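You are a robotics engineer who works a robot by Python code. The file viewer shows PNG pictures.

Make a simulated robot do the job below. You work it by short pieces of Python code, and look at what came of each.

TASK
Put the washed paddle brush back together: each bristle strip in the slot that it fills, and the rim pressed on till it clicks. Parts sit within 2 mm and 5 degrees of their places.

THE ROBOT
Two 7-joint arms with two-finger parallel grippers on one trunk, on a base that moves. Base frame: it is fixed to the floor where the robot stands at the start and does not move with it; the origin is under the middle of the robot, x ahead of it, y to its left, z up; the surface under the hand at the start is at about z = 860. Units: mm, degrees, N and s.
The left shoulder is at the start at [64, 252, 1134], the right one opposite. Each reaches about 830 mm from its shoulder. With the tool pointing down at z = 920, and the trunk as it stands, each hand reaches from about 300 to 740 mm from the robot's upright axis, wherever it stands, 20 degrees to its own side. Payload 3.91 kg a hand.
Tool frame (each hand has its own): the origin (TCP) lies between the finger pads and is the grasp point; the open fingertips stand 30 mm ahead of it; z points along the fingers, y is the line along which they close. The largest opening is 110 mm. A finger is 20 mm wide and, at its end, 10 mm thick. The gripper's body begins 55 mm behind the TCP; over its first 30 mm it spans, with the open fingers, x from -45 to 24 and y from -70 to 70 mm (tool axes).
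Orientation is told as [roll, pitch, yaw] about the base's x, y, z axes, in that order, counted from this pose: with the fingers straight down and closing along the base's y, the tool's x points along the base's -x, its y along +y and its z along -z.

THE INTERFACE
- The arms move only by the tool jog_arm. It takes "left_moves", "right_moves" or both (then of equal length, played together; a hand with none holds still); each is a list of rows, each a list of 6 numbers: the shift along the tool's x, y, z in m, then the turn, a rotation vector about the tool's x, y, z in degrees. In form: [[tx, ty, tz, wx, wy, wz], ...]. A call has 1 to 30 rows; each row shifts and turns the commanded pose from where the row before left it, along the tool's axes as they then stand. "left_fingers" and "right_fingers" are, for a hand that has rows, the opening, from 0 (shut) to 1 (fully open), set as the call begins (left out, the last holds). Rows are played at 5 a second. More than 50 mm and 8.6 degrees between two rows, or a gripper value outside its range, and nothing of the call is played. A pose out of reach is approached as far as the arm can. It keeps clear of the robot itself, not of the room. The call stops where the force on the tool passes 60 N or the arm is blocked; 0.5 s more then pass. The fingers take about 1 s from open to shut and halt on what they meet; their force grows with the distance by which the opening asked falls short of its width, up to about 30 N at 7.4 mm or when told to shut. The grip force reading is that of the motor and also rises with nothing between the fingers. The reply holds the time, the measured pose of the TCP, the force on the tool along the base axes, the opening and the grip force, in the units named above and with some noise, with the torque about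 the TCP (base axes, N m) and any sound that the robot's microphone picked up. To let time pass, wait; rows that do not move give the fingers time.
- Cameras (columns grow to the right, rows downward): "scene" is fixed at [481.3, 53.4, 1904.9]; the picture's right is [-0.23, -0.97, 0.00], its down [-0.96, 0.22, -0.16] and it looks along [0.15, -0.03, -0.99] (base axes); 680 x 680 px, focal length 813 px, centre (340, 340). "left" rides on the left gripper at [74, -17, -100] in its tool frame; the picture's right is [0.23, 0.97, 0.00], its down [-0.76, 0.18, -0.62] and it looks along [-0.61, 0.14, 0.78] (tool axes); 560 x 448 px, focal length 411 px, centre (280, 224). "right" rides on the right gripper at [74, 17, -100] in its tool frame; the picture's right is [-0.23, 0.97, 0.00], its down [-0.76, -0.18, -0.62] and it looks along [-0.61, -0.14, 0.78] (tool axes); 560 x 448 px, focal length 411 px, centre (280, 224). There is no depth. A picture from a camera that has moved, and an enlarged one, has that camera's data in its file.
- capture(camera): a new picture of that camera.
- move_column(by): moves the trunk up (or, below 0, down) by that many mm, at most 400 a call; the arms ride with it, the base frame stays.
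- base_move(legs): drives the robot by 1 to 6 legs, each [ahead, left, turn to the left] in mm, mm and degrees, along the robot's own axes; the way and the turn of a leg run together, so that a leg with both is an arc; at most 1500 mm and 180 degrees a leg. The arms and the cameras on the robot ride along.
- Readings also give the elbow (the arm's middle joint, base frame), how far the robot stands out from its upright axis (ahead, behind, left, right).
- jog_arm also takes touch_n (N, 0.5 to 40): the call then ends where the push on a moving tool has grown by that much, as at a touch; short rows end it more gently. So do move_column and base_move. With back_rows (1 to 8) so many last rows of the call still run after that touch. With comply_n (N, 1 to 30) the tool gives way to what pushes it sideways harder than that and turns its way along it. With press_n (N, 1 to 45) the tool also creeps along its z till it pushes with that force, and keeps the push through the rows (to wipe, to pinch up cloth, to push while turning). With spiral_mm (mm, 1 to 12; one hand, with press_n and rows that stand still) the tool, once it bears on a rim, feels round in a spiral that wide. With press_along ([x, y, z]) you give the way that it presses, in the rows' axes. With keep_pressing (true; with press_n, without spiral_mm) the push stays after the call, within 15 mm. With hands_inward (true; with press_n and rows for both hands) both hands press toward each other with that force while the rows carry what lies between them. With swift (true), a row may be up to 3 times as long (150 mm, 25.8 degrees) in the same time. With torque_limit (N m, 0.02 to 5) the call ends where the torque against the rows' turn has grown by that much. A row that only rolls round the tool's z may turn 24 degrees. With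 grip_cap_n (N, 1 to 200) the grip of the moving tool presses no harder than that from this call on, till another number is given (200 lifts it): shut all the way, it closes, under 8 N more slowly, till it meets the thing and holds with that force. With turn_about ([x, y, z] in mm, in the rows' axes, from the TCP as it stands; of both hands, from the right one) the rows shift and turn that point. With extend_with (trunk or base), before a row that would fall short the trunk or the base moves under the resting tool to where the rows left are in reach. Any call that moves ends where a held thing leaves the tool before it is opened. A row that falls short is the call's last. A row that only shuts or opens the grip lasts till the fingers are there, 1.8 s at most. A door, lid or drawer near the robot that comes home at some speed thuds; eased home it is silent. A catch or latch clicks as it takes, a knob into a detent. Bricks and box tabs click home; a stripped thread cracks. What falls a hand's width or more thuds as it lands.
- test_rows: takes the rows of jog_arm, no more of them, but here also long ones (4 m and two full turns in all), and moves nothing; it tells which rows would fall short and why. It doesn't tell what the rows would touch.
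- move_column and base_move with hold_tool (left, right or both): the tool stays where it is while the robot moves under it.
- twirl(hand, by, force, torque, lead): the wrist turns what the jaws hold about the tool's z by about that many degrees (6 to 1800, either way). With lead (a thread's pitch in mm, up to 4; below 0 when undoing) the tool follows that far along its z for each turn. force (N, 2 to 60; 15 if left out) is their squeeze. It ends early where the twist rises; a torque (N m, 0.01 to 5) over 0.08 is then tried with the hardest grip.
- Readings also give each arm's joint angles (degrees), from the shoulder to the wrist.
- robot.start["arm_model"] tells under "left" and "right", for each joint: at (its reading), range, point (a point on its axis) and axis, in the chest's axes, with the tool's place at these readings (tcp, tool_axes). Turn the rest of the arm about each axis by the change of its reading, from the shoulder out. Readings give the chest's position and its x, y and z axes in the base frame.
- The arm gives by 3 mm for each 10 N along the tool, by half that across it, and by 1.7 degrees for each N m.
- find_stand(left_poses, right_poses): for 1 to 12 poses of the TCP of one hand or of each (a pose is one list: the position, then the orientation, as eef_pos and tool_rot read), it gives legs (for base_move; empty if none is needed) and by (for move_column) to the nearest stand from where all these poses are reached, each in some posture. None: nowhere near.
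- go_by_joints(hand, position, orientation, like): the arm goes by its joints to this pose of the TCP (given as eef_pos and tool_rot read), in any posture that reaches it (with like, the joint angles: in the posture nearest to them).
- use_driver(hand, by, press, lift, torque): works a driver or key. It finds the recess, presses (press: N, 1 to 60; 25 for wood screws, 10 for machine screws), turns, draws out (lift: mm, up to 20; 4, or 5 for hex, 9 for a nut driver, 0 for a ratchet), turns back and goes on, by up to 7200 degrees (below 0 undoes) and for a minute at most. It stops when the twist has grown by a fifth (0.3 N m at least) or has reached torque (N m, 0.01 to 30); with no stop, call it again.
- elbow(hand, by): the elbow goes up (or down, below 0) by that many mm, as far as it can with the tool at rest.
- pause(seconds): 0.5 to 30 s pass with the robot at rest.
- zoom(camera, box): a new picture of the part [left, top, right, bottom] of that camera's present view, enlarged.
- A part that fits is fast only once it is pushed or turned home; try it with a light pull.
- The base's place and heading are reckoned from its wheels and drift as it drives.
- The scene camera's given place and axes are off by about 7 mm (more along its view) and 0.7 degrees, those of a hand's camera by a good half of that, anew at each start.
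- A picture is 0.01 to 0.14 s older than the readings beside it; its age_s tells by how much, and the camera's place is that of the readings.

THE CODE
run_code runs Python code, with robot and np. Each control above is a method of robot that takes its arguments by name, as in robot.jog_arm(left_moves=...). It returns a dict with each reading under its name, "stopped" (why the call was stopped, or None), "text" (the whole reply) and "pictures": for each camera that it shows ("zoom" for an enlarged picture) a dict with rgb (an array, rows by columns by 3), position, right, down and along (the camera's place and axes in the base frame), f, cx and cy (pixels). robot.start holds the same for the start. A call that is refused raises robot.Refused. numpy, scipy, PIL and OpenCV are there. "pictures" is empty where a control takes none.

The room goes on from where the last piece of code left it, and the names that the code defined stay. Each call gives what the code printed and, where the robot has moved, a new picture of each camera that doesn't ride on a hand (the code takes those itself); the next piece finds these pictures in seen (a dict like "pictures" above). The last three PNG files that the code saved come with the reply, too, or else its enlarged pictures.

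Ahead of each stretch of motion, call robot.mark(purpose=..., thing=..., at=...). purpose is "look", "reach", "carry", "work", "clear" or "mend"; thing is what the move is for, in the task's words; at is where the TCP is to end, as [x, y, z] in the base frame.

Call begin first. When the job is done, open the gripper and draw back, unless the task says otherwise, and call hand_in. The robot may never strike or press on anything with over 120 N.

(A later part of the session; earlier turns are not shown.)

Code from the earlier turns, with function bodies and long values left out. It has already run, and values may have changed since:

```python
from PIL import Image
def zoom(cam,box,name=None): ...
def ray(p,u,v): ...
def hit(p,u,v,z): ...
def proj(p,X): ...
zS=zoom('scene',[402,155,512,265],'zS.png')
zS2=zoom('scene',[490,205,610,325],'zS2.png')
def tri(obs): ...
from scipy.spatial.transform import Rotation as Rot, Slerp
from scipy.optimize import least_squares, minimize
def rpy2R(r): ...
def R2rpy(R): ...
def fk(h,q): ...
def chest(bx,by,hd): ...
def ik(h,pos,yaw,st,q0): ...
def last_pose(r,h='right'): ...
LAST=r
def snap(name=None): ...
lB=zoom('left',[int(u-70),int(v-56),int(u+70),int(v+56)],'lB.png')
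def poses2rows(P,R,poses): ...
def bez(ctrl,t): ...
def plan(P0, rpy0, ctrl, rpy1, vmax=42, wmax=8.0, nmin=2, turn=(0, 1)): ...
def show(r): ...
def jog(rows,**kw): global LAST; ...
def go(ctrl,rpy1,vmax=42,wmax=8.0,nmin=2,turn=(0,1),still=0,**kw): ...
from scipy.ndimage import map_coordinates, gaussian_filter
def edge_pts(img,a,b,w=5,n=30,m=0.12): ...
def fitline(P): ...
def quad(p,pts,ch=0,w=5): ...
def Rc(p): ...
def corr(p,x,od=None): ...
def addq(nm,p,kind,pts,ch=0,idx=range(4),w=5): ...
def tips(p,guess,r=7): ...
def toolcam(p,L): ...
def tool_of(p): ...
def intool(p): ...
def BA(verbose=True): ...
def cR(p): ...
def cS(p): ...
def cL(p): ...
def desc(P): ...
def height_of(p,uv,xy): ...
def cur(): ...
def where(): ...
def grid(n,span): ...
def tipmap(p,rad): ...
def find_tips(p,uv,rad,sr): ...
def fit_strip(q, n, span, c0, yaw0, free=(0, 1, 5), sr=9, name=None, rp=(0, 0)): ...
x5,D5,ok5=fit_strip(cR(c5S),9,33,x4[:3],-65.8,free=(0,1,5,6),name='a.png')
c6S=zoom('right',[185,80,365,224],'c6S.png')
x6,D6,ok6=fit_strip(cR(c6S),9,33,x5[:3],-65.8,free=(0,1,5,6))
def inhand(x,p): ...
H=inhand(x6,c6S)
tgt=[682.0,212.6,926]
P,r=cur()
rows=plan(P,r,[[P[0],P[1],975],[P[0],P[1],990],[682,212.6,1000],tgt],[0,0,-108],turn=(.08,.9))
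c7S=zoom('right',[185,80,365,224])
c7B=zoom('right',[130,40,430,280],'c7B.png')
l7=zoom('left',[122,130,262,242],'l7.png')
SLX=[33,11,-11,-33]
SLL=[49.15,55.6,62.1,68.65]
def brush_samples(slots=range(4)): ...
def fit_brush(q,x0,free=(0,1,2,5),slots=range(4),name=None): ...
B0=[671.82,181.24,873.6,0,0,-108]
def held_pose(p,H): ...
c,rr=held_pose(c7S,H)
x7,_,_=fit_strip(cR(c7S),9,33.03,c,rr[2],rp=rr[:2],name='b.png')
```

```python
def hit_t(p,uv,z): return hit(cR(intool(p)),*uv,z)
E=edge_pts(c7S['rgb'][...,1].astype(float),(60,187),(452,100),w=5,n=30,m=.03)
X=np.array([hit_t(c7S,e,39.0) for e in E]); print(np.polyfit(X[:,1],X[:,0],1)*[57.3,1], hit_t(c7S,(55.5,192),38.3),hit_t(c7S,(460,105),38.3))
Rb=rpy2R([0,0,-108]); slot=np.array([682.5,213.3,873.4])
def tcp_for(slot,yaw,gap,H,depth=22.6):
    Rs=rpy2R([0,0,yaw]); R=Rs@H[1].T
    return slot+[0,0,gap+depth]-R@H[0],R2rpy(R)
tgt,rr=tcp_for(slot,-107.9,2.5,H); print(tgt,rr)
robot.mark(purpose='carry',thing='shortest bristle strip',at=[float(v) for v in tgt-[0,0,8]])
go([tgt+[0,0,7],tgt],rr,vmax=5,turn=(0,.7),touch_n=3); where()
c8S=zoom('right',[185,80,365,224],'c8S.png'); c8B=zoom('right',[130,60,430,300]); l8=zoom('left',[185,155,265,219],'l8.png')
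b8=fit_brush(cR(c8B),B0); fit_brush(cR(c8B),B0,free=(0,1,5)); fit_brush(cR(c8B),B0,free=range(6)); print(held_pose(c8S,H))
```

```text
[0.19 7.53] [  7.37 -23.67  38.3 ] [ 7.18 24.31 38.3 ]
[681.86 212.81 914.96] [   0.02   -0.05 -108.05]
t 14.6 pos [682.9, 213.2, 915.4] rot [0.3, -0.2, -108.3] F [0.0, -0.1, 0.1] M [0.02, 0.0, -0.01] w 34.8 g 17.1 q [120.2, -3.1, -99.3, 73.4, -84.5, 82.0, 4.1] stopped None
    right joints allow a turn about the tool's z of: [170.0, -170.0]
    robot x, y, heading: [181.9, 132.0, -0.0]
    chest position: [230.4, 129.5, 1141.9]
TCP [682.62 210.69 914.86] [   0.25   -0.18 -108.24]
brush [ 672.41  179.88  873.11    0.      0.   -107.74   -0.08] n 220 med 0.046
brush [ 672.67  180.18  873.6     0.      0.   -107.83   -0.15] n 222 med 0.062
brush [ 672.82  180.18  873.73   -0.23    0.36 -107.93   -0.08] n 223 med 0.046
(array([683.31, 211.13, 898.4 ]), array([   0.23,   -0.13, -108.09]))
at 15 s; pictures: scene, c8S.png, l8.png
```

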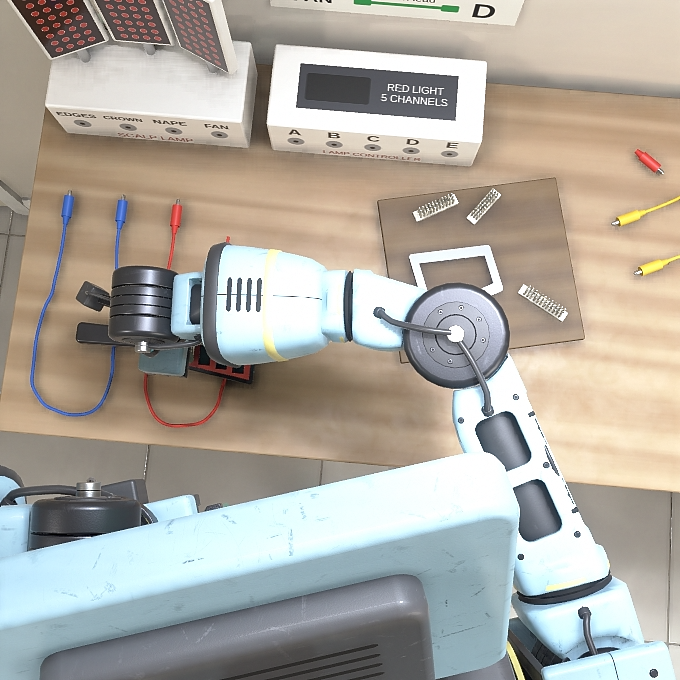

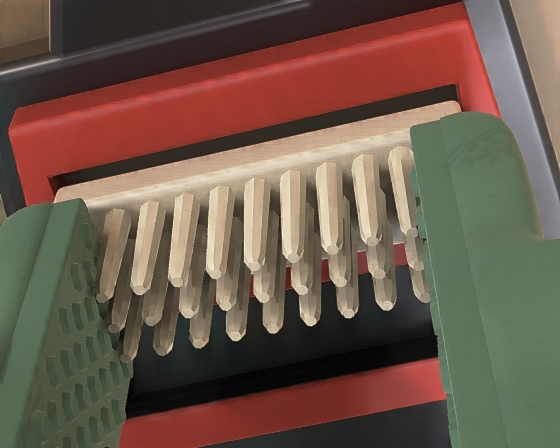

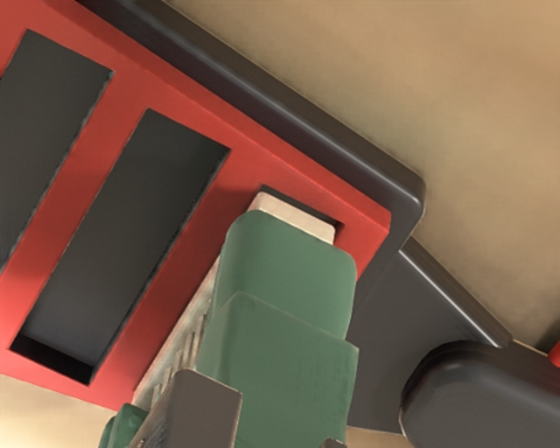

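```python
print(hit_t(c8S,(48,177),41.4),hit_t(c8S,(456.5,83),41.4))
rows=[[0.0001,-0.00045,0.0008,0,0,-0.15]]+[[0,0,0.0015,0,0,0]]*3+[[0,0,0.001,0,0,0]]*4
jog(rows,touch_n=4); where()
c9S=zoom('right',[185,80,365,224],'c9S.png'); c9B=zoom('right',[130,60,430,300]); l9=zoom('left',[185,155,265,219],'l9.png')
b9=fit_brush(cR(c9B),B0,slots=(1,2,3)); print(held_pose(c9S,H))
```

```text
[  8.04 -24.87  41.4 ] [ 8.47 24.41 41.4 ]
t 16.5 pos [683.4, 215.1, 908.7] rot [0.3, -0.1, -108.3] F [-0.2, -0.5, 0.1] M [-0.02, 0.03, 0.04] w 34.8 g 17.4 q [119.6, -3.5, -99.7, 72.7, -84.9, 81.5, 4.0] stopped stopped in row 7 (right hand): the force on the tool changed by as much as was asked; the commanded pose now lies on the row's line, as far along as the tool got
    right joints allow a turn about the tool's z of: [170.0, -170.0]
    robot x, y, heading: [181.9, 132.0, -0.0]
    chest position: [230.3, 129.5, 1141.9]
    stopped in row 7 (right hand): the force on the tool changed by as much as was asked; the commanded pose now lies on the row's line, as far along as the tool got
TCP [682.51 213.45 908.46] [   0.27   -0.11 -108.31]
brush [ 671.52  181.4   872.73    0.      0.   -108.04   -0.08] n 200 med 0.048
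(array([683.22, 213.9 , 892.01]), array([   0.25,   -0.06, -108.16]))
at 17 s; pictures: scene, c9S.png, l9.png
```

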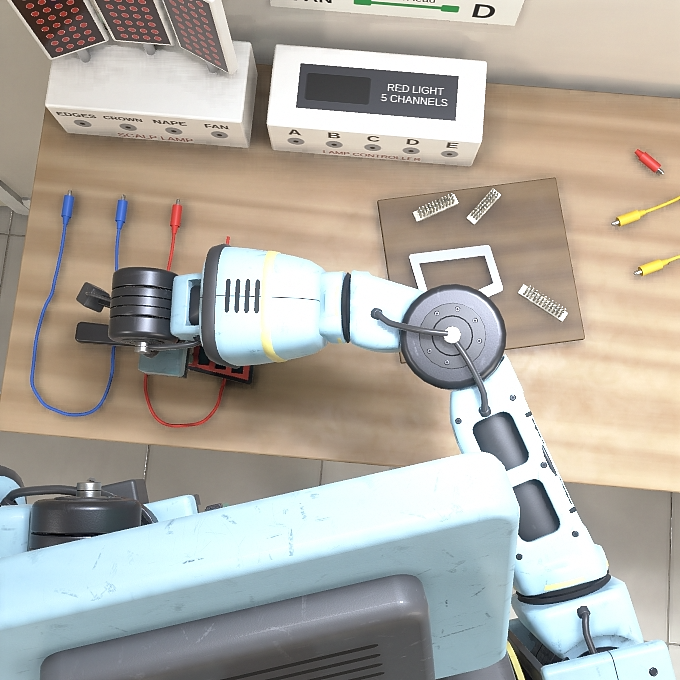

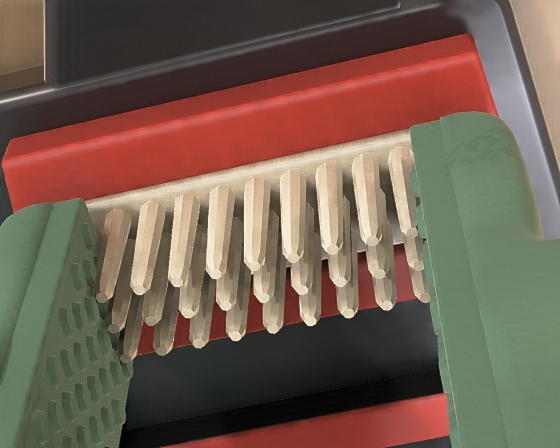

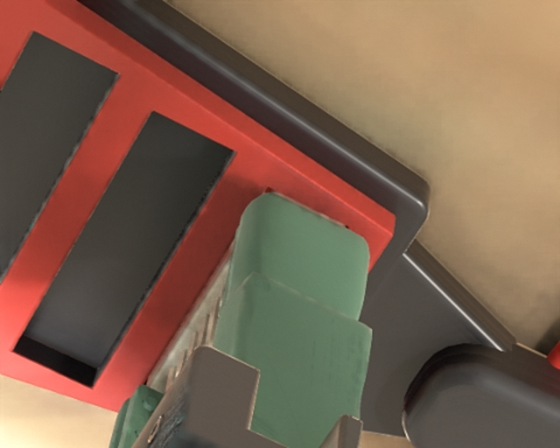

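```python
robot.mark(purpose='work',thing='shortest bristle strip',at=[682.5,213.4,907])
jog([[0.]*6]*3,press_n=5); where()
c10S=zoom('right',[185,80,365,224],'c9S.png'); c10B=zoom('right',[130,60,430,300]); l9=zoom('left',[185,155,265,219],'l9.png')
b10=fit_brush(cR(c10B),B0,slots=(1,2,3));fit_brush(cR(c10B),B0,slots=(1,2,3),free=range(6)); print(held_pose(c10S,H))
sB=zoom('scene',[402,155,512,265],'sB.png')
```

```text
t 17.3 pos [682.5, 214.5, 908.5] rot [0.1, -0.1, -108.3] F [0.0, -0.7, 4.3] M [0.01, 0.11, -0.02] w 34.8 g 17.1 q [119.5, -3.4, -99.6, 72.8, -84.9, 81.5, 3.9] stopped None
    right_mean force: [0.14, -0.11, 4.07]
    right joints allow a turn about the tool's z of: [170.0, -170.0]
    robot x, y, heading: [181.9, 132.0, -0.0]
    chest position: [230.0, 129.4, 1142.0]
TCP [682.17 212.34 908.59] [   0.16   -0.1  -108.19]
brush [ 671.6   181.13  873.35    0.      0.   -107.88   -0.09] n 199 med 0.049
brush [ 671.03  180.6   872.47    0.15   -0.37 -107.75   -0.09] n 199 med 0.046
(array([682.85, 212.81, 892.13]), array([   0.14,   -0.05, -108.04]))
at 17 s; pictures: scene, c9S.png, l9.png, sB.png
```

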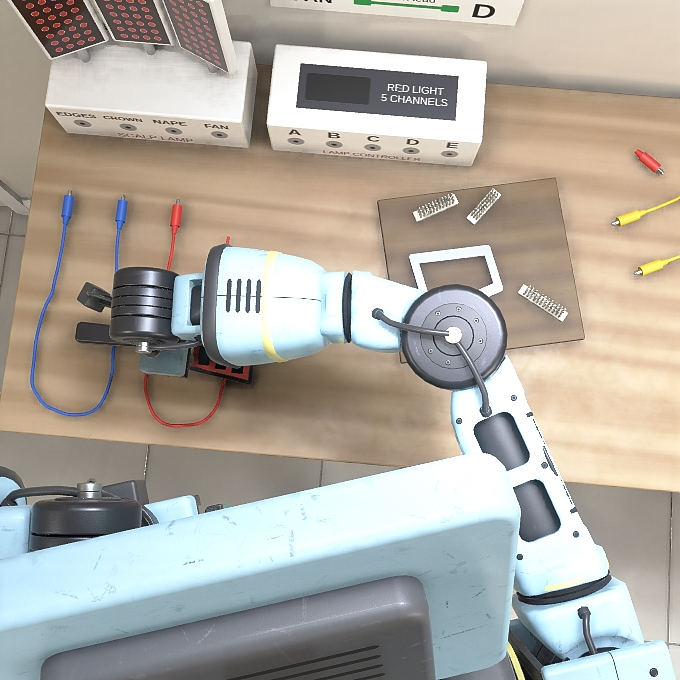

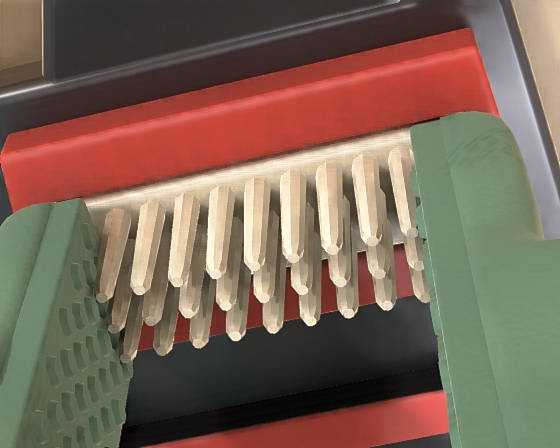

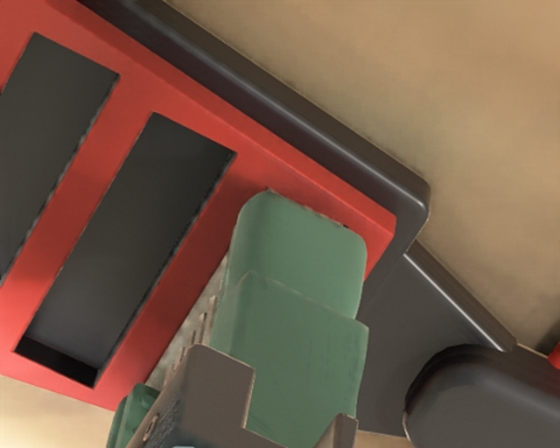

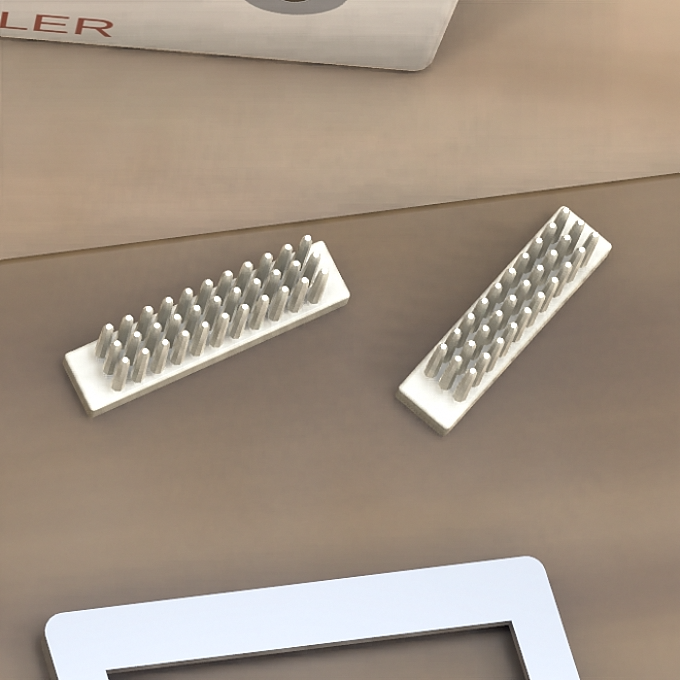

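```python
def from_scene(p,pts):
    Q=np.array([hit(cS(p),*t,874.3) for t in pts]); d=Q[1]+Q[2]-Q[0]-Q[3]; return Q.mean(0),np.degrees(np.arctan2(d[1],d[0]))
cB,aB=from_scene(zS,[(397,389),(565,205),(613,246),(446,430)]); cA,aA=from_scene(zS,[(63,356),(323,240),(351,296),(90,412)]); cD,aD=from_scene(zS2,[(444,612),(190,449),(156,496),(411,660)])
print(cB,aB,cA,aA,cD,aD)
robot.mark(purpose='clear',thing='shortest bristle strip',at=[682.2,212.3,908.6])
jog([[0.]*6],right_fingers=57/110)
k1=zoom('right',[185,80,365,224],'k1.png')
tgt=[float(cB[0]),float(cB[1]),934]
robot.mark(purpose='reach',thing='second bristle strip',at=tgt)
P,r=cur(); rows=plan(P,r,[[P[0],P[1],975],[P[0],P[1],985],[tgt[0]-20,tgt[1],1000],tgt],[0,0,aB-90],turn=(.08,.9)); print(len(rows),robot.test_rows(right_moves=rows)['text'])
jog(rows); where()
hS=zoom('right',[190,40,370,184],'hS.png'); l9=zoom('left',[122,130,262,242],'l9.png')
```

```text
[ 774.19 -198.57  874.3 ] -54.729325952610715 [ 786.26 -136.43  874.3 ] -78.04668349455503 [ 632.56 -241.17  874.3 ] 43.42278551992995
t 18.3 pos [682.2, 214.5, 908.6] rot [0.2, -0.2, -108.3] F [-0.4, -1.0, 0.1] M [0.0, -0.01, 0.01] w 56.9 g 0.1 q [119.6, -3.4, -99.7, 72.9, -84.9, 81.5, 4.0] stopped None
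    right_mean force: [-0.09, 0.28, 0.03]
    right joints allow a turn about the tool's z of: [170.0, -170.0]
    robot x, y, heading: [181.9, 132.0, -0.0]
    chest position: [230.3, 129.5, 1141.9]
14 every row is in reach
t 21.6 pos [775.6, -197.1, 931.1] rot [-0.2, -0.2, -144.4] F [0.7, -0.5, 0.3] M [0.0, 0.01, 0.0] w 56.9 g 0.1 q [123.4, 45.1, -102.1, 78.7, -84.0, 83.6, -2.7] stopped None
    right joints allow a turn about the tool's z of: [170.0, -170.0]
    robot x, y, heading: [181.9, 132.0, -0.0]
    chest position: [230.4, 129.0, 1141.0]
TCP [ 774.86 -197.13  930.5 ] [  -0.19   -0.19 -144.48]
at 22 s; pictures: scene, k1.png, hS.png, l9.png
```

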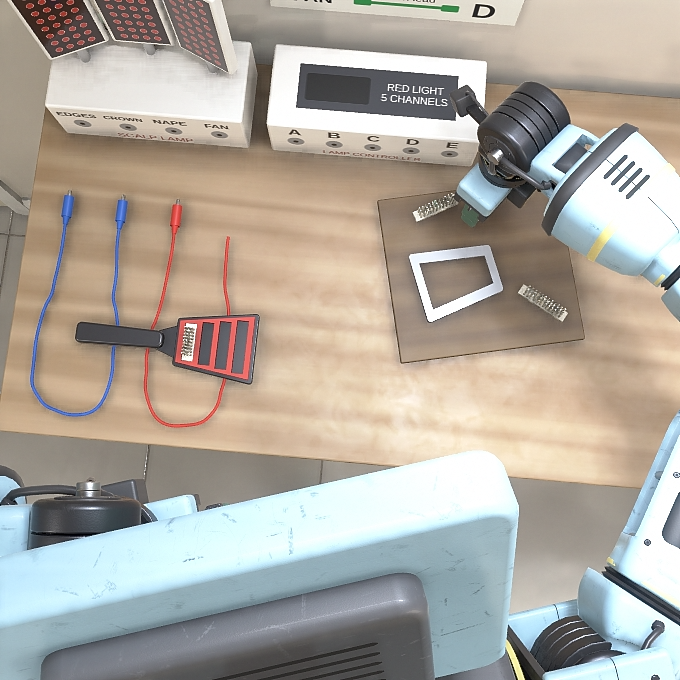

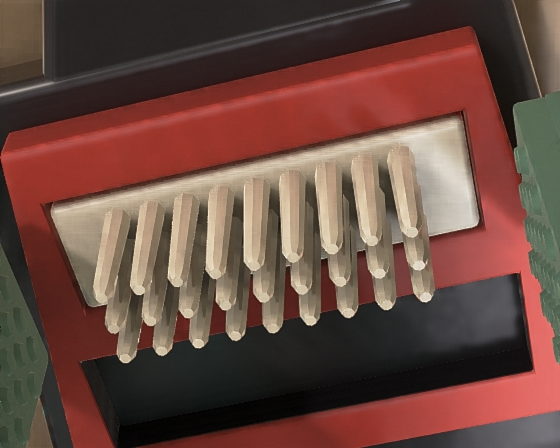

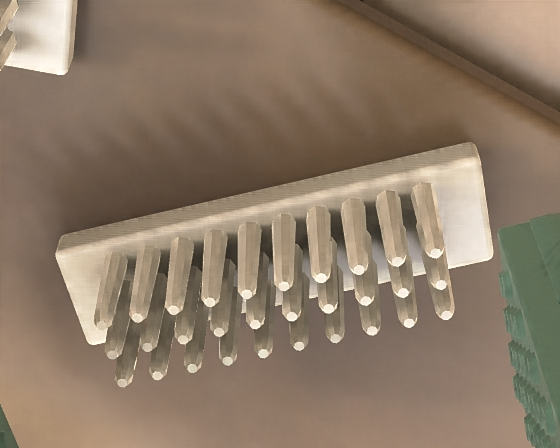

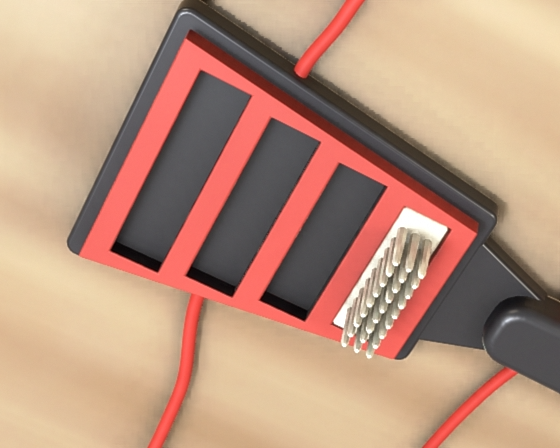

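```python
def guess(p,pts,z=892):
    Q=np.array([hit(cR(p),*t,z) for t in pts]); d=Q[0]+Q[1]-Q[2]-Q[3]; y=np.degrees(np.arctan2(d[1],d[0]))-90
    return Q.mean(0),(y-360 if y>60 else y),np.linalg.norm(d)/2
c,y,sp=guess(hS,[(437,253),(446,315),(122,383),(103,325)])
xh,_,_=fit_strip(cR(hS),10,sp,c,y,free=(0,1,5,6))
def descend(xh,thing):
    tgt=[float(xh[0]),float(xh[1]),908.7]
    robot.mark(purpose='reach',thing=thing,at=tgt)
    go([[tgt[0],tgt[1],923],tgt],[0,0,xh[5]],vmax=6,turn=(0,.6),touch_n=4); where()
descend(xh,'second bristle strip')
BOX=[165,70,385,246]
gS=zoom('right',BOX)
xg,_,ok=fit_strip(cR(gS),10,xh[6],xh[:3],xh[5],free=(0,1,5,6),name='a.png'); print(inhand(xg,gS)[0])
```

```text
strip [ 776.75 -199.24  892.      0.      0.   -144.41   39.94] n 29 rms px 0.13
t 23.3 pos [776.8, -199.5, 909.8] rot [0.2, 0.2, -144.5] F [0.3, -0.8, 0.9] M [-0.02, -0.04, 0.0] w 56.9 g 0.1 q [121.4, 45.1, -102.4, 78.4, -85.4, 81.2, -2.9] stopped None
    right joints allow a turn about the tool's z of: [170.0, -170.0]
    robot x, y, heading: [181.9, 132.0, -0.0]
    chest position: [230.5, 128.9, 1141.0]
TCP [ 776.46 -199.38  910.  ] [   0.29    0.24 -144.48]
strip [ 776.95 -198.75  892.      0.      0.   -144.37   39.5 ] n 29 rms px 0.27
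[ 0.69 -0.31 18.  ]
at 23 s; pictures: scene, a.png
```

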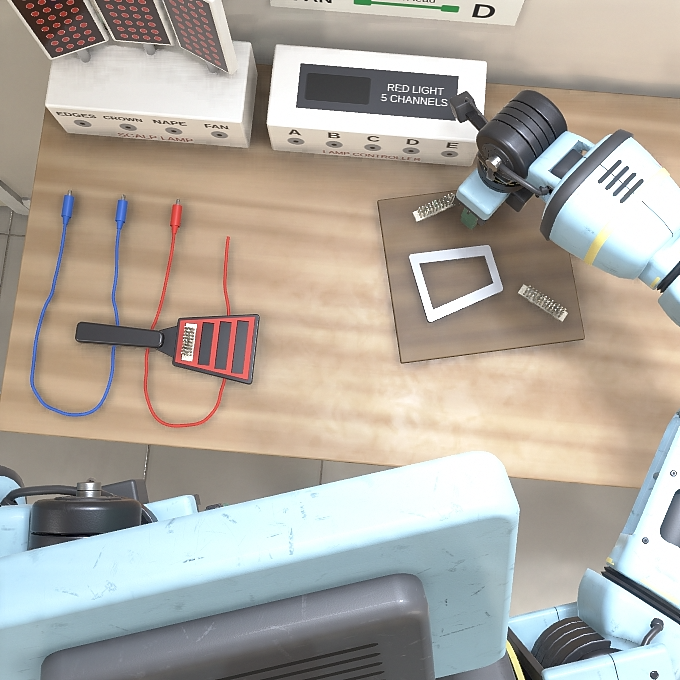

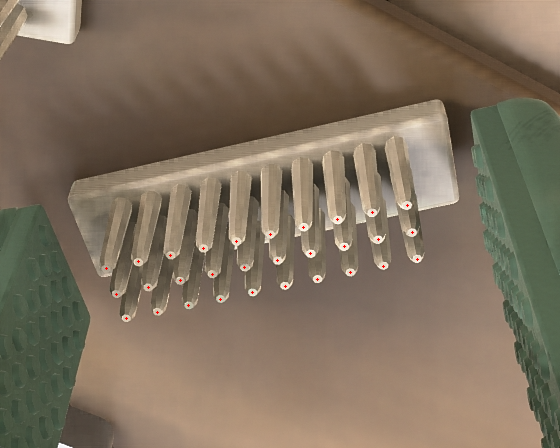

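```python
def grab(n,span,xg):
    jog([[0.]*6],right_fingers=0,grip_cap_n=20)
    g=zoom('right',BOX,'g.png'); x,_,ok=fit_strip(cR(g),n,span,xg[:3],xg[5],free=(0,1,2,5)); H=inhand(x,g); print('in hand',H[0],Rot.from_matrix(H[1]).as_rotvec(degrees=True))
    assert abs(LAST['right_width']-span-1.8)<1.5 and ok.sum()>15
    return H,g
def rel(p,b,k,H):
    # slot k against the held strip's underside, in tool axes
    P,R=tool_of(p); Rb=rpy2R(b[3:6]); s=R.T@(b[:3]+Rb@[SLX[k],0,0]-P); bot=H[0]+H[1]@[-0.15,-0.13,22.6]
    d=(R.T@Rb).T@(s-bot); return d,Rot.from_matrix(H[1].T@R.T@Rb).as_rotvec(degrees=True)
def measure(k,H,name='a.png'):
    p=zoom('right',[130,50,430,290]); sl=range(k,4)
    b=fit_brush(cR(p),B0,slots=sl,name=name); print('  rel 4dof',*rel(p,b,k,H))
    b3=fit_brush(cR(p),B0,slots=sl,free=(0,1,5)); print('  rel 3dof',*rel(p,b3,k,H))
    return p,b,b3
def carry(k,H,thing,z=922):
    s=np.array(B0[:3])+rpy2R(B0[3:])@[SLX[k],0,0]; tgt,rr=tcp_for(s,B0[5],10,H); tgt[:2]-=[0.5,0.8]
    robot.mark(purpose='carry',thing=thing,at=[float(v) for v in tgt-[0,0,14]])
    P,r=cur(); rows=plan(P,r,[[P[0],P[1],975],[P[0],P[1],990],[tgt[0],tgt[1],1000],tgt],rr,turn=(.08,.88)); t=robot.test_rows(right_moves=rows)['text']; print(len(rows),t); assert t.startswith('every')
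    jog(rows); where()
B0=[671.7,181.5,873.3,0,0,-108]
H,g=grab(10,39.5,xg)
carry(1,H,'second bristle strip')
g2=zoom('right',BOX,'g2.png')
p,b,b3=measure(1,H)
```

```text
t 24.4 pos [776.8, -199.4, 909.8] rot [0.2, 0.2, -144.5] F [-0.4, 0.3, -0.4] M [0.01, 0.04, -0.02] w 41.2 g 17.4 q [121.4, 45.1, -102.4, 78.4, -85.4, 81.1, -2.9] stopped None
    right_mean force: [-0.09, -0.04, 0.03]
    right joints allow a turn about the tool's z of: [170.0, -170.0]
    robot x, y, heading: [181.9, 132.0, -0.0]
    chest position: [230.4, 129.0, 1141.0]
strip [ 777.26 -199.4   892.53    0.      0.   -144.46   39.5 ] n 25 rms px 0.31
in hand [ 0.5   0.45 17.47] [ 0.3  -0.25 -0.  ]
13 every row is in reach
t 27.4 pos [675.2, 188.2, 924.3] rot [0.1, 0.2, -108.4] F [0.3, 0.1, -0.9] M [-0.03, 0.01, -0.03] w 41.2 g 18.0 q [120.3, 1.8, -97.8, 80.1, -85.4, 82.8, 6.2] stopped None
    right joints allow a turn about the tool's z of: [170.0, -170.0]
    robot x, y, heading: [181.9, 132.0, -0.0]
    chest position: [230.1, 129.7, 1144.4]
TCP [673.36 187.67 923.84] [   0.01    0.2  -108.4 ]
brush [ 670.84  180.98  873.26    0.      0.   -108.04   -0.08] n 166 med 0.043
  rel 4dof [ 3.47 -0.53 10.51] [-0.29  0.05 -0.36]
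brush [ 670.86  181.    873.3     0.      0.   -108.04   -0.08] n 164 med 0.044
  rel 3dof [ 3.5  -0.52 10.48] [-0.29  0.05 -0.36]
at 27 s; pictures: scene, g.png, g2.png, a.png
```

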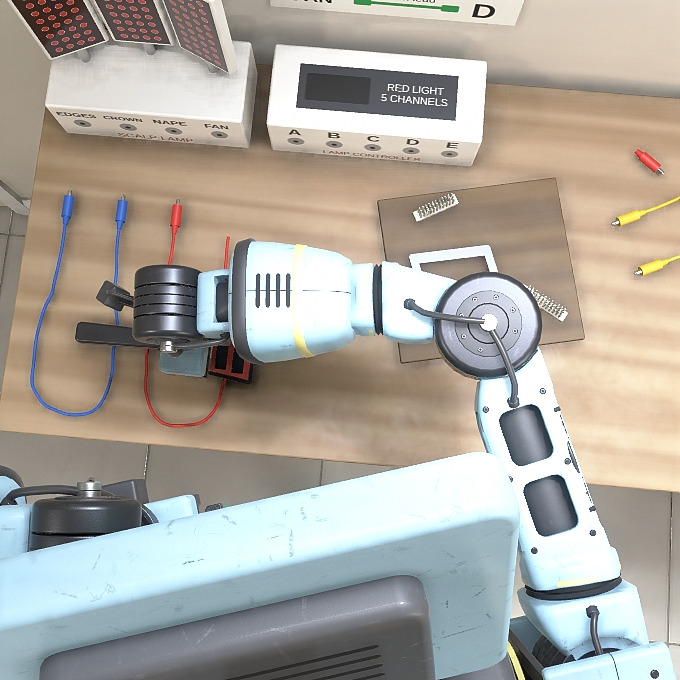

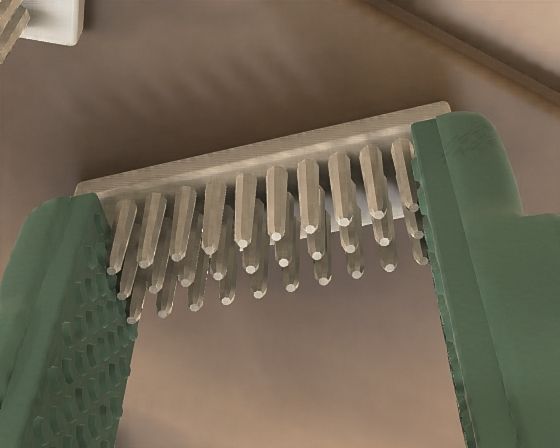

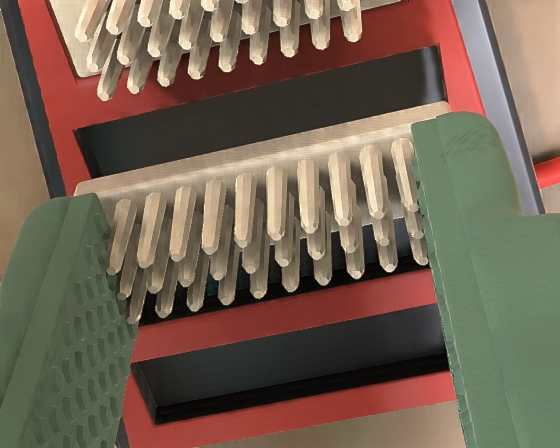

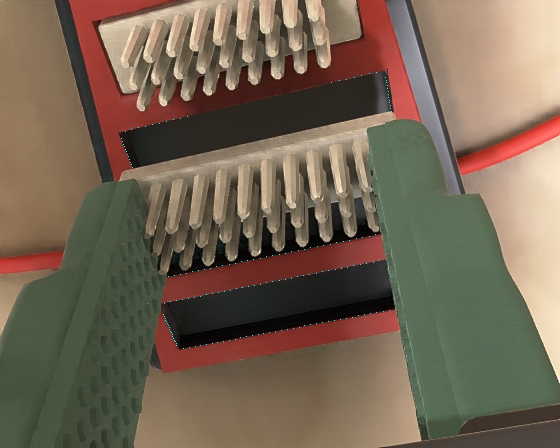

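```python
def approach(k,H,p,b,gap=1.8,gain=1.0):
    d,w=rel(p,b,k,H); dz=d[2]-gap
    fr=[.35,.4,.2,.05]; fz=[.2,.3,.3,.2]
    jog([[gain*d[0]*a/1000,gain*d[1]*a/1000,dz*c/1000,0,0,0.8*w[2]*a] for a,c in zip(fr,fz)],touch_n=3); where()
approach(1,H,p,b)
g2=zoom('right',BOX,'g2.png'); p,b,b3=measure(1,H,None); l9=zoom('left',[170,145,250,209],'l9.png')
```

```text
t 28.4 pos [676.0, 193.2, 916.4] rot [0.0, 0.1, -107.9] F [0.4, -0.7, 0.2] M [0.0, 0.02, -0.01] w 41.2 g 17.3 q [119.5, 0.8, -98.3, 78.8, -85.9, 82.3, 5.4] stopped None
    right joints allow a turn about the tool's z of: [170.0, -170.0]
    robot x, y, heading: [181.9, 132.0, -0.0]
    chest position: [230.1, 129.7, 1144.4]
TCP [675.17 193.61 914.95] [  -0.15    0.16 -107.85]
brush [ 671.52  182.01  871.86    0.      0.   -107.87   -0.08] n 126 med 0.042
  rel 4dof [-1.53 -0.01  3.02] [-0.45  0.09  0.02]
brush [ 672.41  182.85  873.3     0.      0.   -107.93   -0.09] n 135 med 0.060
  rel 3dof [-0.45  0.59  1.58] [-0.45  0.09  0.08]
at 28 s; pictures: scene, g2.png, l9.png
```

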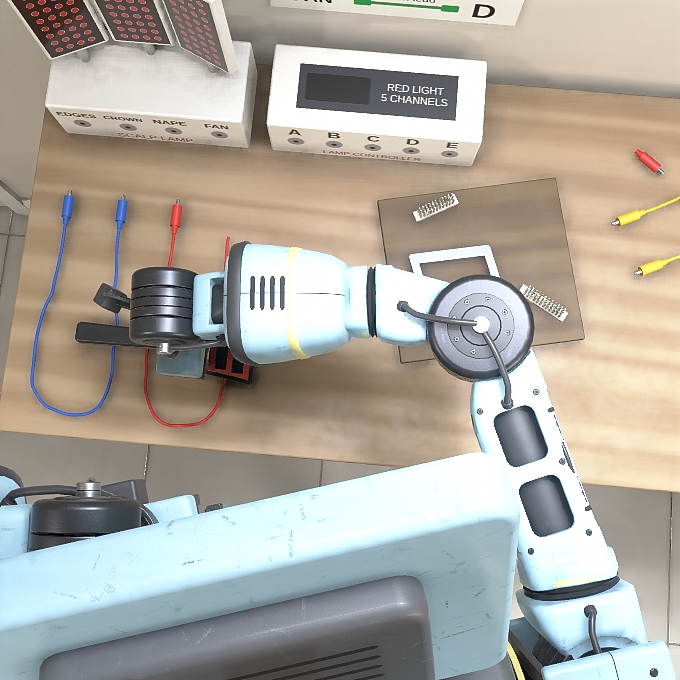

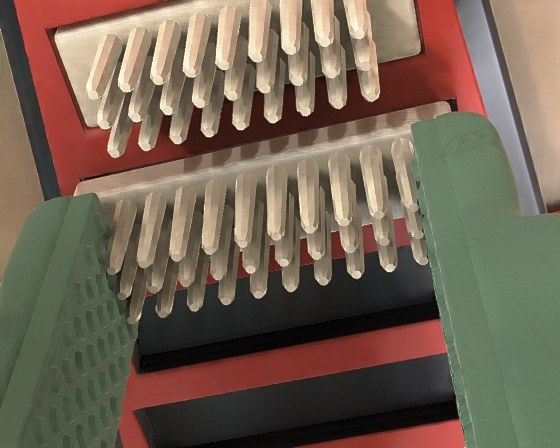

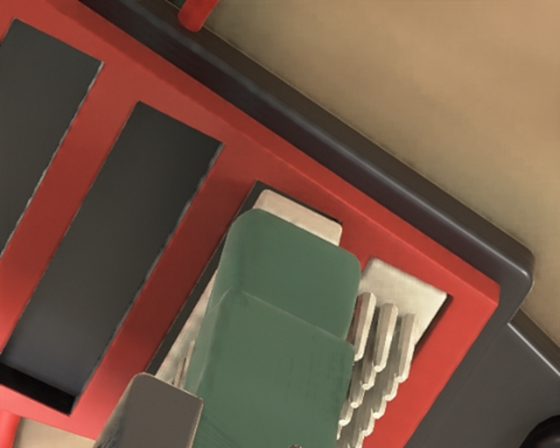

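```python
rows=[[-0.0012,0,0.0004,0,0,0],[-0.0004,0,0.0008,0,0,0]]+[[0,0,0.0012,0,0,0]]*3+[[0,0,0.001,0,0,0]]*4
jog(rows,touch_n=3); where()
g2=zoom('right',BOX,'g2.png'); p,b,b3=measure(1,H,None); l9=zoom('left',[170,145,250,209],'l9.png')
```

```text
t 30.9 pos [676.0, 193.0, 909.3] rot [0.0, 0.2, -107.9] F [-0.2, -0.3, 0.9] M [-0.01, -0.03, 0.0] w 41.2 g 17.4 q [119.0, 1.2, -98.6, 79.3, -86.5, 81.8, 5.6] stopped stopped in row 9 (right hand): the force on the tool changed by as much as was asked; the commanded pose now lies on the row's line, as far along as the tool got
    right joints allow a turn about the tool's z of: [170.0, -170.0]
    robot x, y, heading: [181.9, 132.0, -0.0]
    chest position: [230.0, 129.7, 1144.3]
    stopped in row 9 (right hand): the force on the tool changed by as much as was asked; the commanded pose now lies on the row's line, as far along as the tool got
TCP [674.92 191.58 908.9 ] [   0.03    0.23 -107.93]
brush [ 671.43  181.34  872.76    0.      0.   -107.97   -0.08] n 139 med 0.046
  rel 4dof [-0.23 -0.38 -3.92] [-0.27  0.02  0.04]
brush [ 671.75  181.68  873.3     0.      0.   -107.96   -0.1 ] n 137 med 0.048
  rel 3dof [ 0.19 -0.19 -4.46] [-0.27  0.02  0.03]
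at 31 s; pictures: scene, g2.png, l9.png
```

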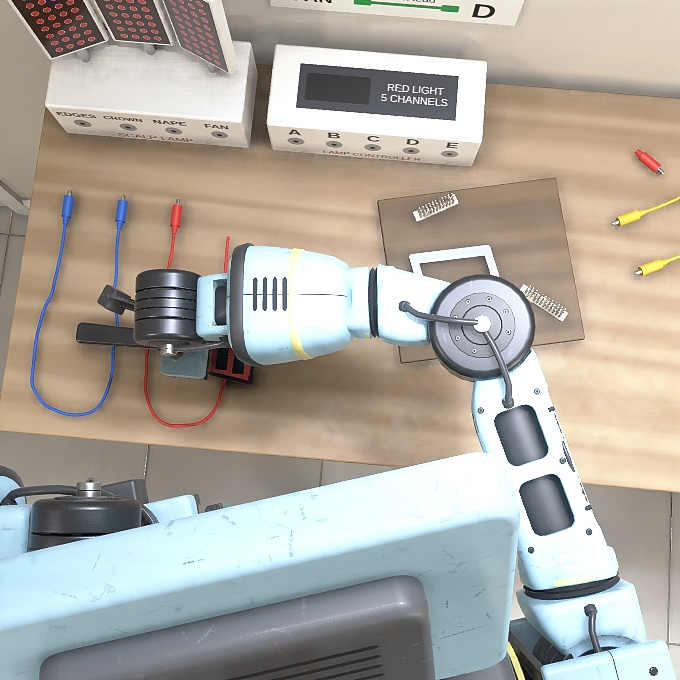

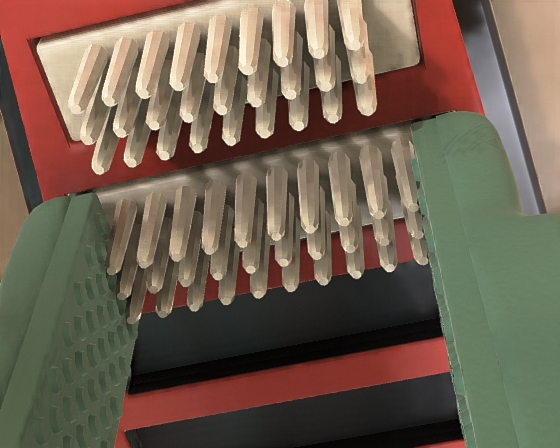

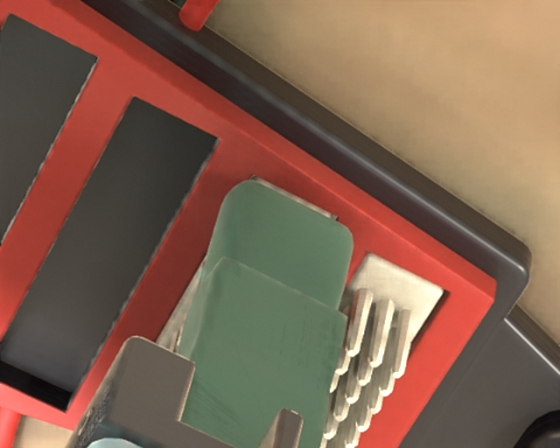

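```python
def release_and_next(thing,nxt,c,yaw,opening):
    P,r=cur(); robot.mark(purpose='clear',thing=thing,at=[float(v) for v in P])
    jog([[0.]*6],right_fingers=opening/110)
    zoom('right',BOX,'k1.png')
    tgt=[float(c[0]),float(c[1]),935]
    robot.mark(purpose='reach',thing=nxt,at=tgt)
    P,r=cur(); rows=plan(P,r,[[P[0],P[1],975],[P[0],P[1],985],[tgt[0]-10,tgt[1],1000],tgt],[0,0,yaw],turn=(.08,.9)); t=robot.test_rows(right_moves=rows)['text']; print(len(rows),t); assert t.startswith('every')
    jog(rows); where()
    return zoom('right',[175,30,385,198],'hS.png')
hS=release_and_next('second bristle strip','third bristle strip',cA+[1,0,0],aA-90,63)
l9=zoom('left',[122,130,262,242],'l9.png')
```

```text
t 31.4 pos [676.0, 193.0, 909.2] rot [0.0, 0.1, -107.9] F [0.3, -0.8, 1.1] M [-0.01, -0.01, 0.02] w 63.4 g 0.1 q [119.0, 1.2, -98.6, 79.3, -86.5, 81.8, 5.6] stopped None
    right_mean force: [0.1, 0.08, -0.2]
    right joints allow a turn about the tool's z of: [170.0, -170.0]
    robot x, y, heading: [181.9, 132.0, -0.0]
    chest position: [230.1, 129.8, 1144.4]
12 every row is in reach
t 34.3 pos [785.6, -135.7, 938.8] rot [0.1, 0.0, -167.9] F [0.1, -1.1, -0.3] M [-0.02, 0.0, 0.01] w 63.4 g 0.0 q [121.9, 37.9, -99.3, 77.1, -84.8, 84.7, 26.5] stopped None
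    right joints allow a turn about the tool's z of: [140.0, -190.0]
    robot x, y, heading: [181.9, 132.0, -0.0]
    chest position: [229.9, 129.8, 1144.9]
TCP [ 784.65 -135.03  938.85] [  -0.04   -0.03 -167.91]
at 34 s; pictures: scene, k1.png, hS.png, l9.png
```

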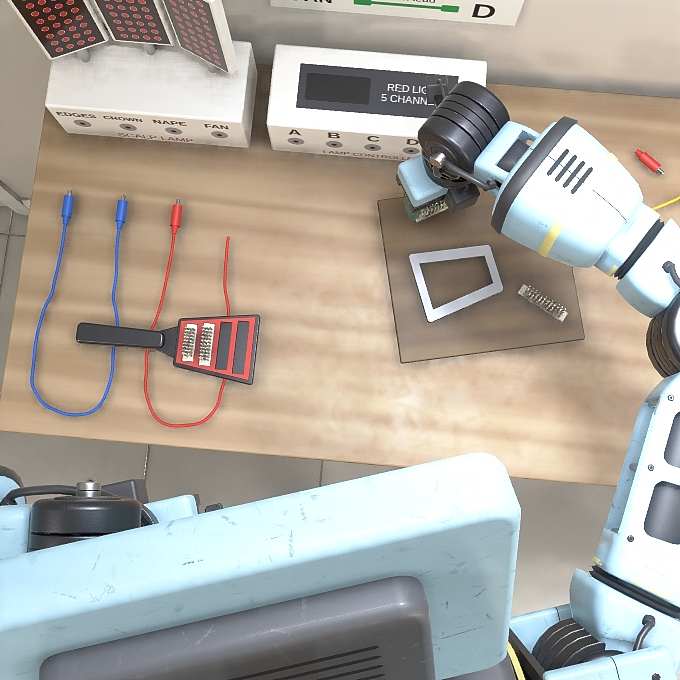

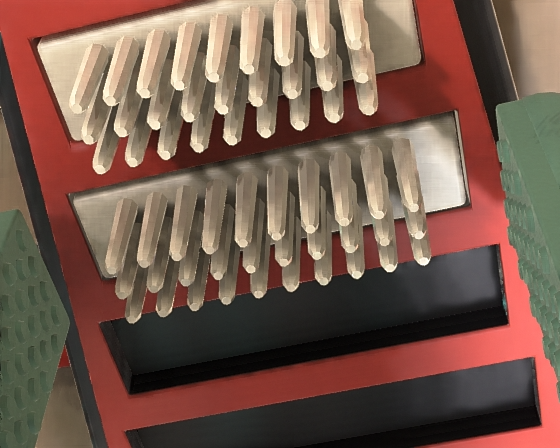

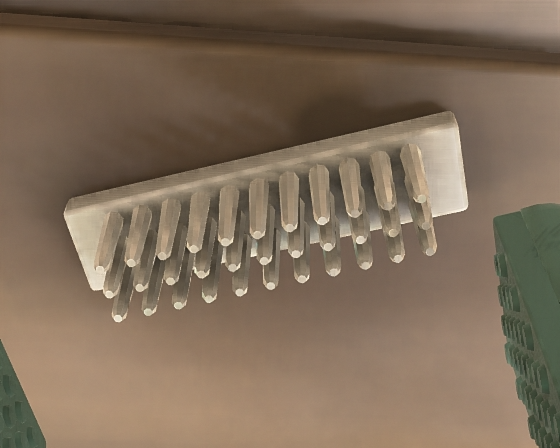

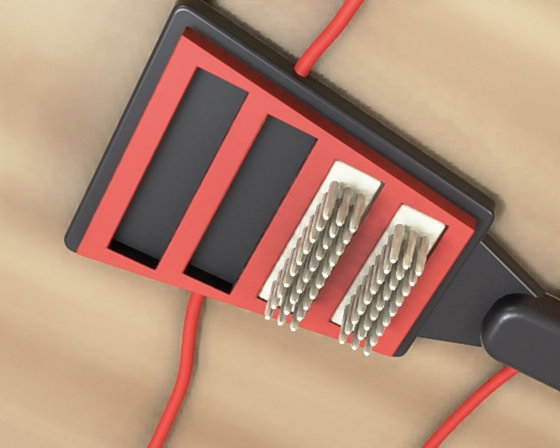

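```python
c,y,sp=guess(hS,[(422,198),(431,251),(118,318),(101,269)])
fit_strip(cR(hS),11,sp,c,y,free=(0,1,5,6))
xh,_,_=fit_strip(cR(hS),11,46.0,c,y,free=(0,1,2,5))
def descend(xh,thing):
    tgt=[float(xh[0]),float(xh[1]),float(xh[2])+16.7]
    robot.mark(purpose='reach',thing=thing,at=tgt)
    go([[tgt[0],tgt[1],925],tgt],[0,0,xh[5]],vmax=6,turn=(0,.6),touch_n=4); where()
descend(xh,'third bristle strip')
BOX=[155,65,395,257]
gS=zoom('right',BOX)
xg,_,ok=fit_strip(cR(gS),11,46.0,xh[:3],xh[5],free=(0,1,2,5),name='a.png'); print(inhand(xg,gS)[0])
```

```text
strip [ 787.72 -136.3   892.      0.      0.   -168.02   46.43] n 33 rms px 0.43
strip [ 788.32 -136.33  893.25    0.      0.   -168.02   46.  ] n 33 rms px 0.44
t 36.1 pos [791.1, -135.8, 907.5] rot [0.0, 0.0, -168.2] F [-1.1, 1.2, -0.7] M [0.01, 0.06, 0.0] w 63.4 g 0.0 q [119.0, 36.8, -99.9, 75.0, -86.2, 82.0, 26.1] stopped None
    right joints allow a turn about the tool's z of: [140.0, -190.0]
    robot x, y, heading: [181.9, 132.0, -0.0]
    chest position: [230.0, 129.8, 1144.9]
TCP [ 789.85 -136.77  908.08] [   0.03    0.01 -168.26]
strip [ 786.85 -136.49  891.58    0.      0.   -165.26   46.  ] n 3 rms px 1.13
[-2.88 -0.88 16.5 ]
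at 36 s; pictures: scene, a.png
```

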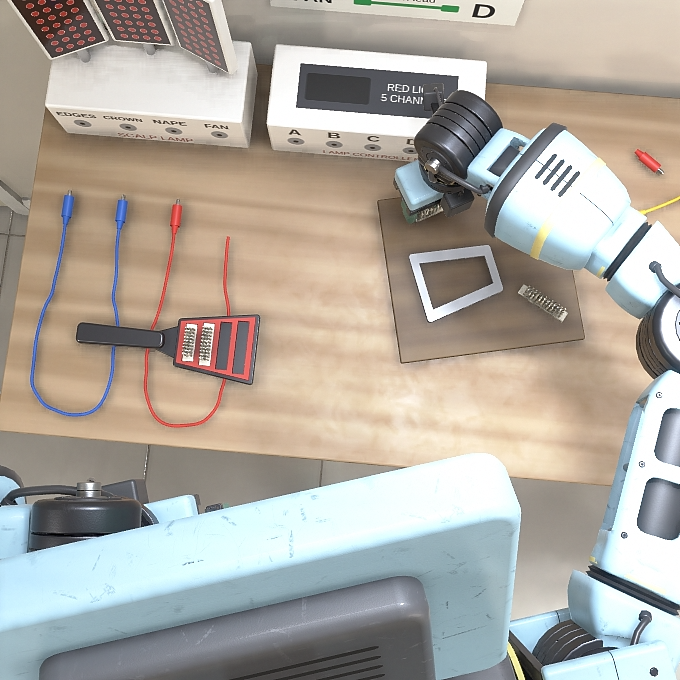

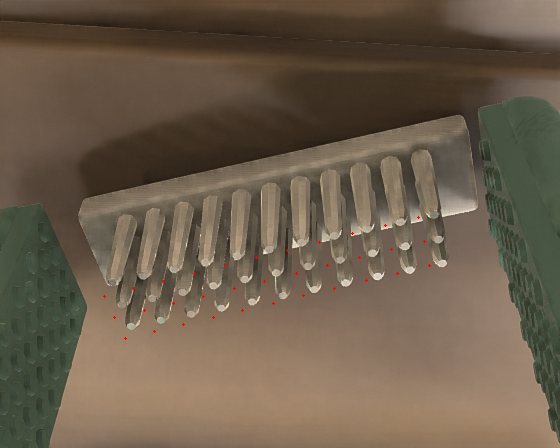

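```python
c,y,sp=guess(gS,[(435,214),(443,263),(131,326),(111,283)])
xg,_,ok=fit_strip(cR(gS),11,46.0,c,y,free=(0,1,2,5),sr=5); print(inhand(xg,gS)[0])
jog([[0.]*6],right_fingers=0,grip_cap_n=20)
g=zoom('right',BOX,'g.png')
h=inhand(xg,gS); h[0][1]=0.45; c,rr=held_pose(g,h)
x,_,ok=fit_strip(cR(g),11,46.0,c,rr[2],free=(0,1,2,5),sr=6,name='a.png'); H=inhand(x,g); print('in hand',H[0],Rot.from_matrix(H[1]).as_rotvec(degrees=True))
```

```text
strip [ 788.29 -138.16  891.79    0.      0.   -167.9    46.  ] n 31 rms px 0.98
[-1.81  1.04 16.3 ]
t 37.1 pos [791.1, -135.8, 907.4] rot [0.1, 0.0, -168.2] F [-0.1, -0.5, 0.0] M [-0.01, -0.01, 0.0] w 47.5 g 18.0 q [119.0, 36.8, -99.9, 75.0, -86.2, 82.0, 26.1] stopped None
    right_mean force: [0.14, -0.05, -0.04]
    right joints allow a turn about the tool's z of: [140.0, -190.0]
    robot x, y, heading: [181.9, 132.0, -0.0]
    chest position: [230.0, 129.8, 1144.9]
strip [ 788.26 -137.45  892.31    0.      0.   -168.04   46.  ] n 27 rms px 0.47
in hand [-1.71  0.4  15.67] [ 0.04 -0.   -0.21]
at 37 s; pictures: scene, g.png, a.png
```

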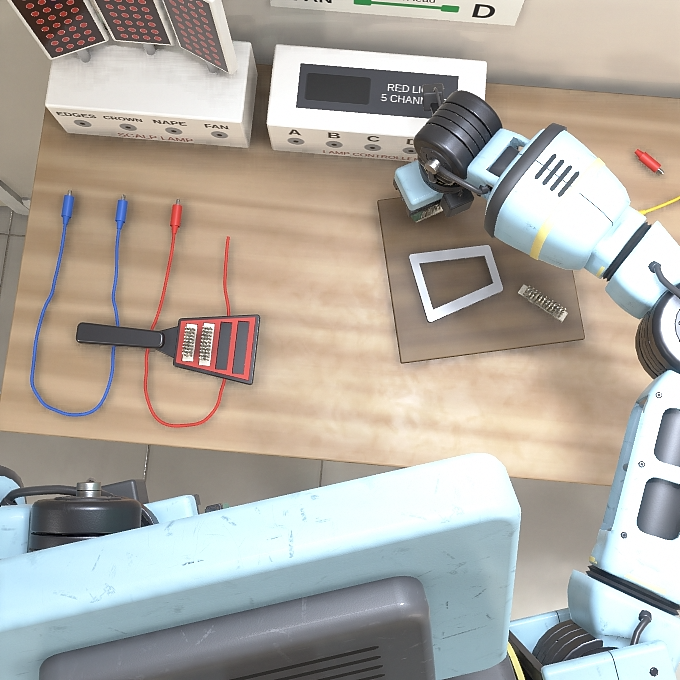

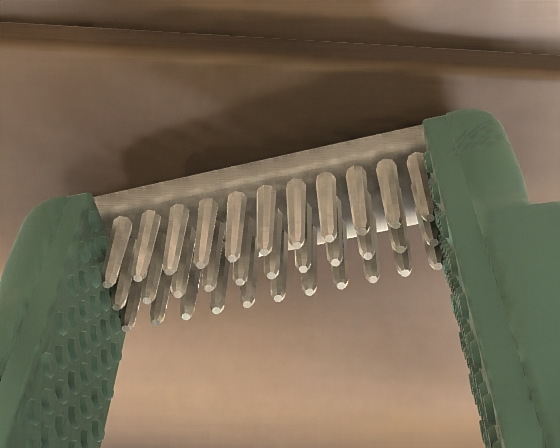

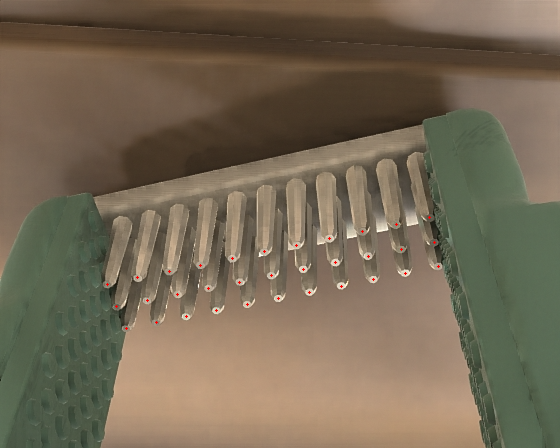

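```python
def brush_samples(slots=range(4)):
    o=[]
    for k in slots:
        x,l=SLX[k],SLL[k]
        for y in np.arange(-l/2+1.5,l/2-1.4,1.5): o+=[(x+7.5,y,1,0),(x-7.5,y,-1,0)]
        for xx in np.arange(-6,6.1,.6): o+=[(x+xx,l/2,0,1),(x+xx,-l/2,0,-1)]
    for xx in np.arange(-45,46,1.5):
        hw=33.84-xx*(13.88/94.8)
        for s in (1,-1): o.append((xx,s*hw,-0.145,-s*0.989))
    return np.array(o)
carry(2,H,'third bristle strip')
g2=zoom('right',BOX,'g2.png')
p,b,b3=measure(2,H)
```

```text
12 every row is in reach
t 39.9 pos [669.5, 172.7, 918.9] rot [0.1, 0.1, -108.2] F [0.2, -0.3, -1.0] M [0.03, -0.01, 0.06] w 47.5 g 17.6 q [119.7, 4.9, -97.9, 84.5, -86.7, 82.6, 7.3] stopped None
    right joints allow a turn about the tool's z of: [160.0, -180.0]
    robot x, y, heading: [181.9, 132.0, -0.0]
    chest position: [230.1, 129.7, 1144.6]
TCP [667.16 171.46 917.64] [   0.12    0.1  -108.15]
brush [ 670.22  180.63  872.76    0.      0.   -108.01   -0.05] n 86 med 0.037
  rel 4dof [ 0.46 -0.25  6.6 ] [ 0.07 -0.09  0.07]
brush [ 670.55  180.85  873.3     0.      0.   -108.05   -0.1 ] n 85 med 0.044
  rel 3dof [ 0.77 -0.01  6.07] [ 0.07 -0.09  0.11]
at 40 s; pictures: scene, g2.png, a.png
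```

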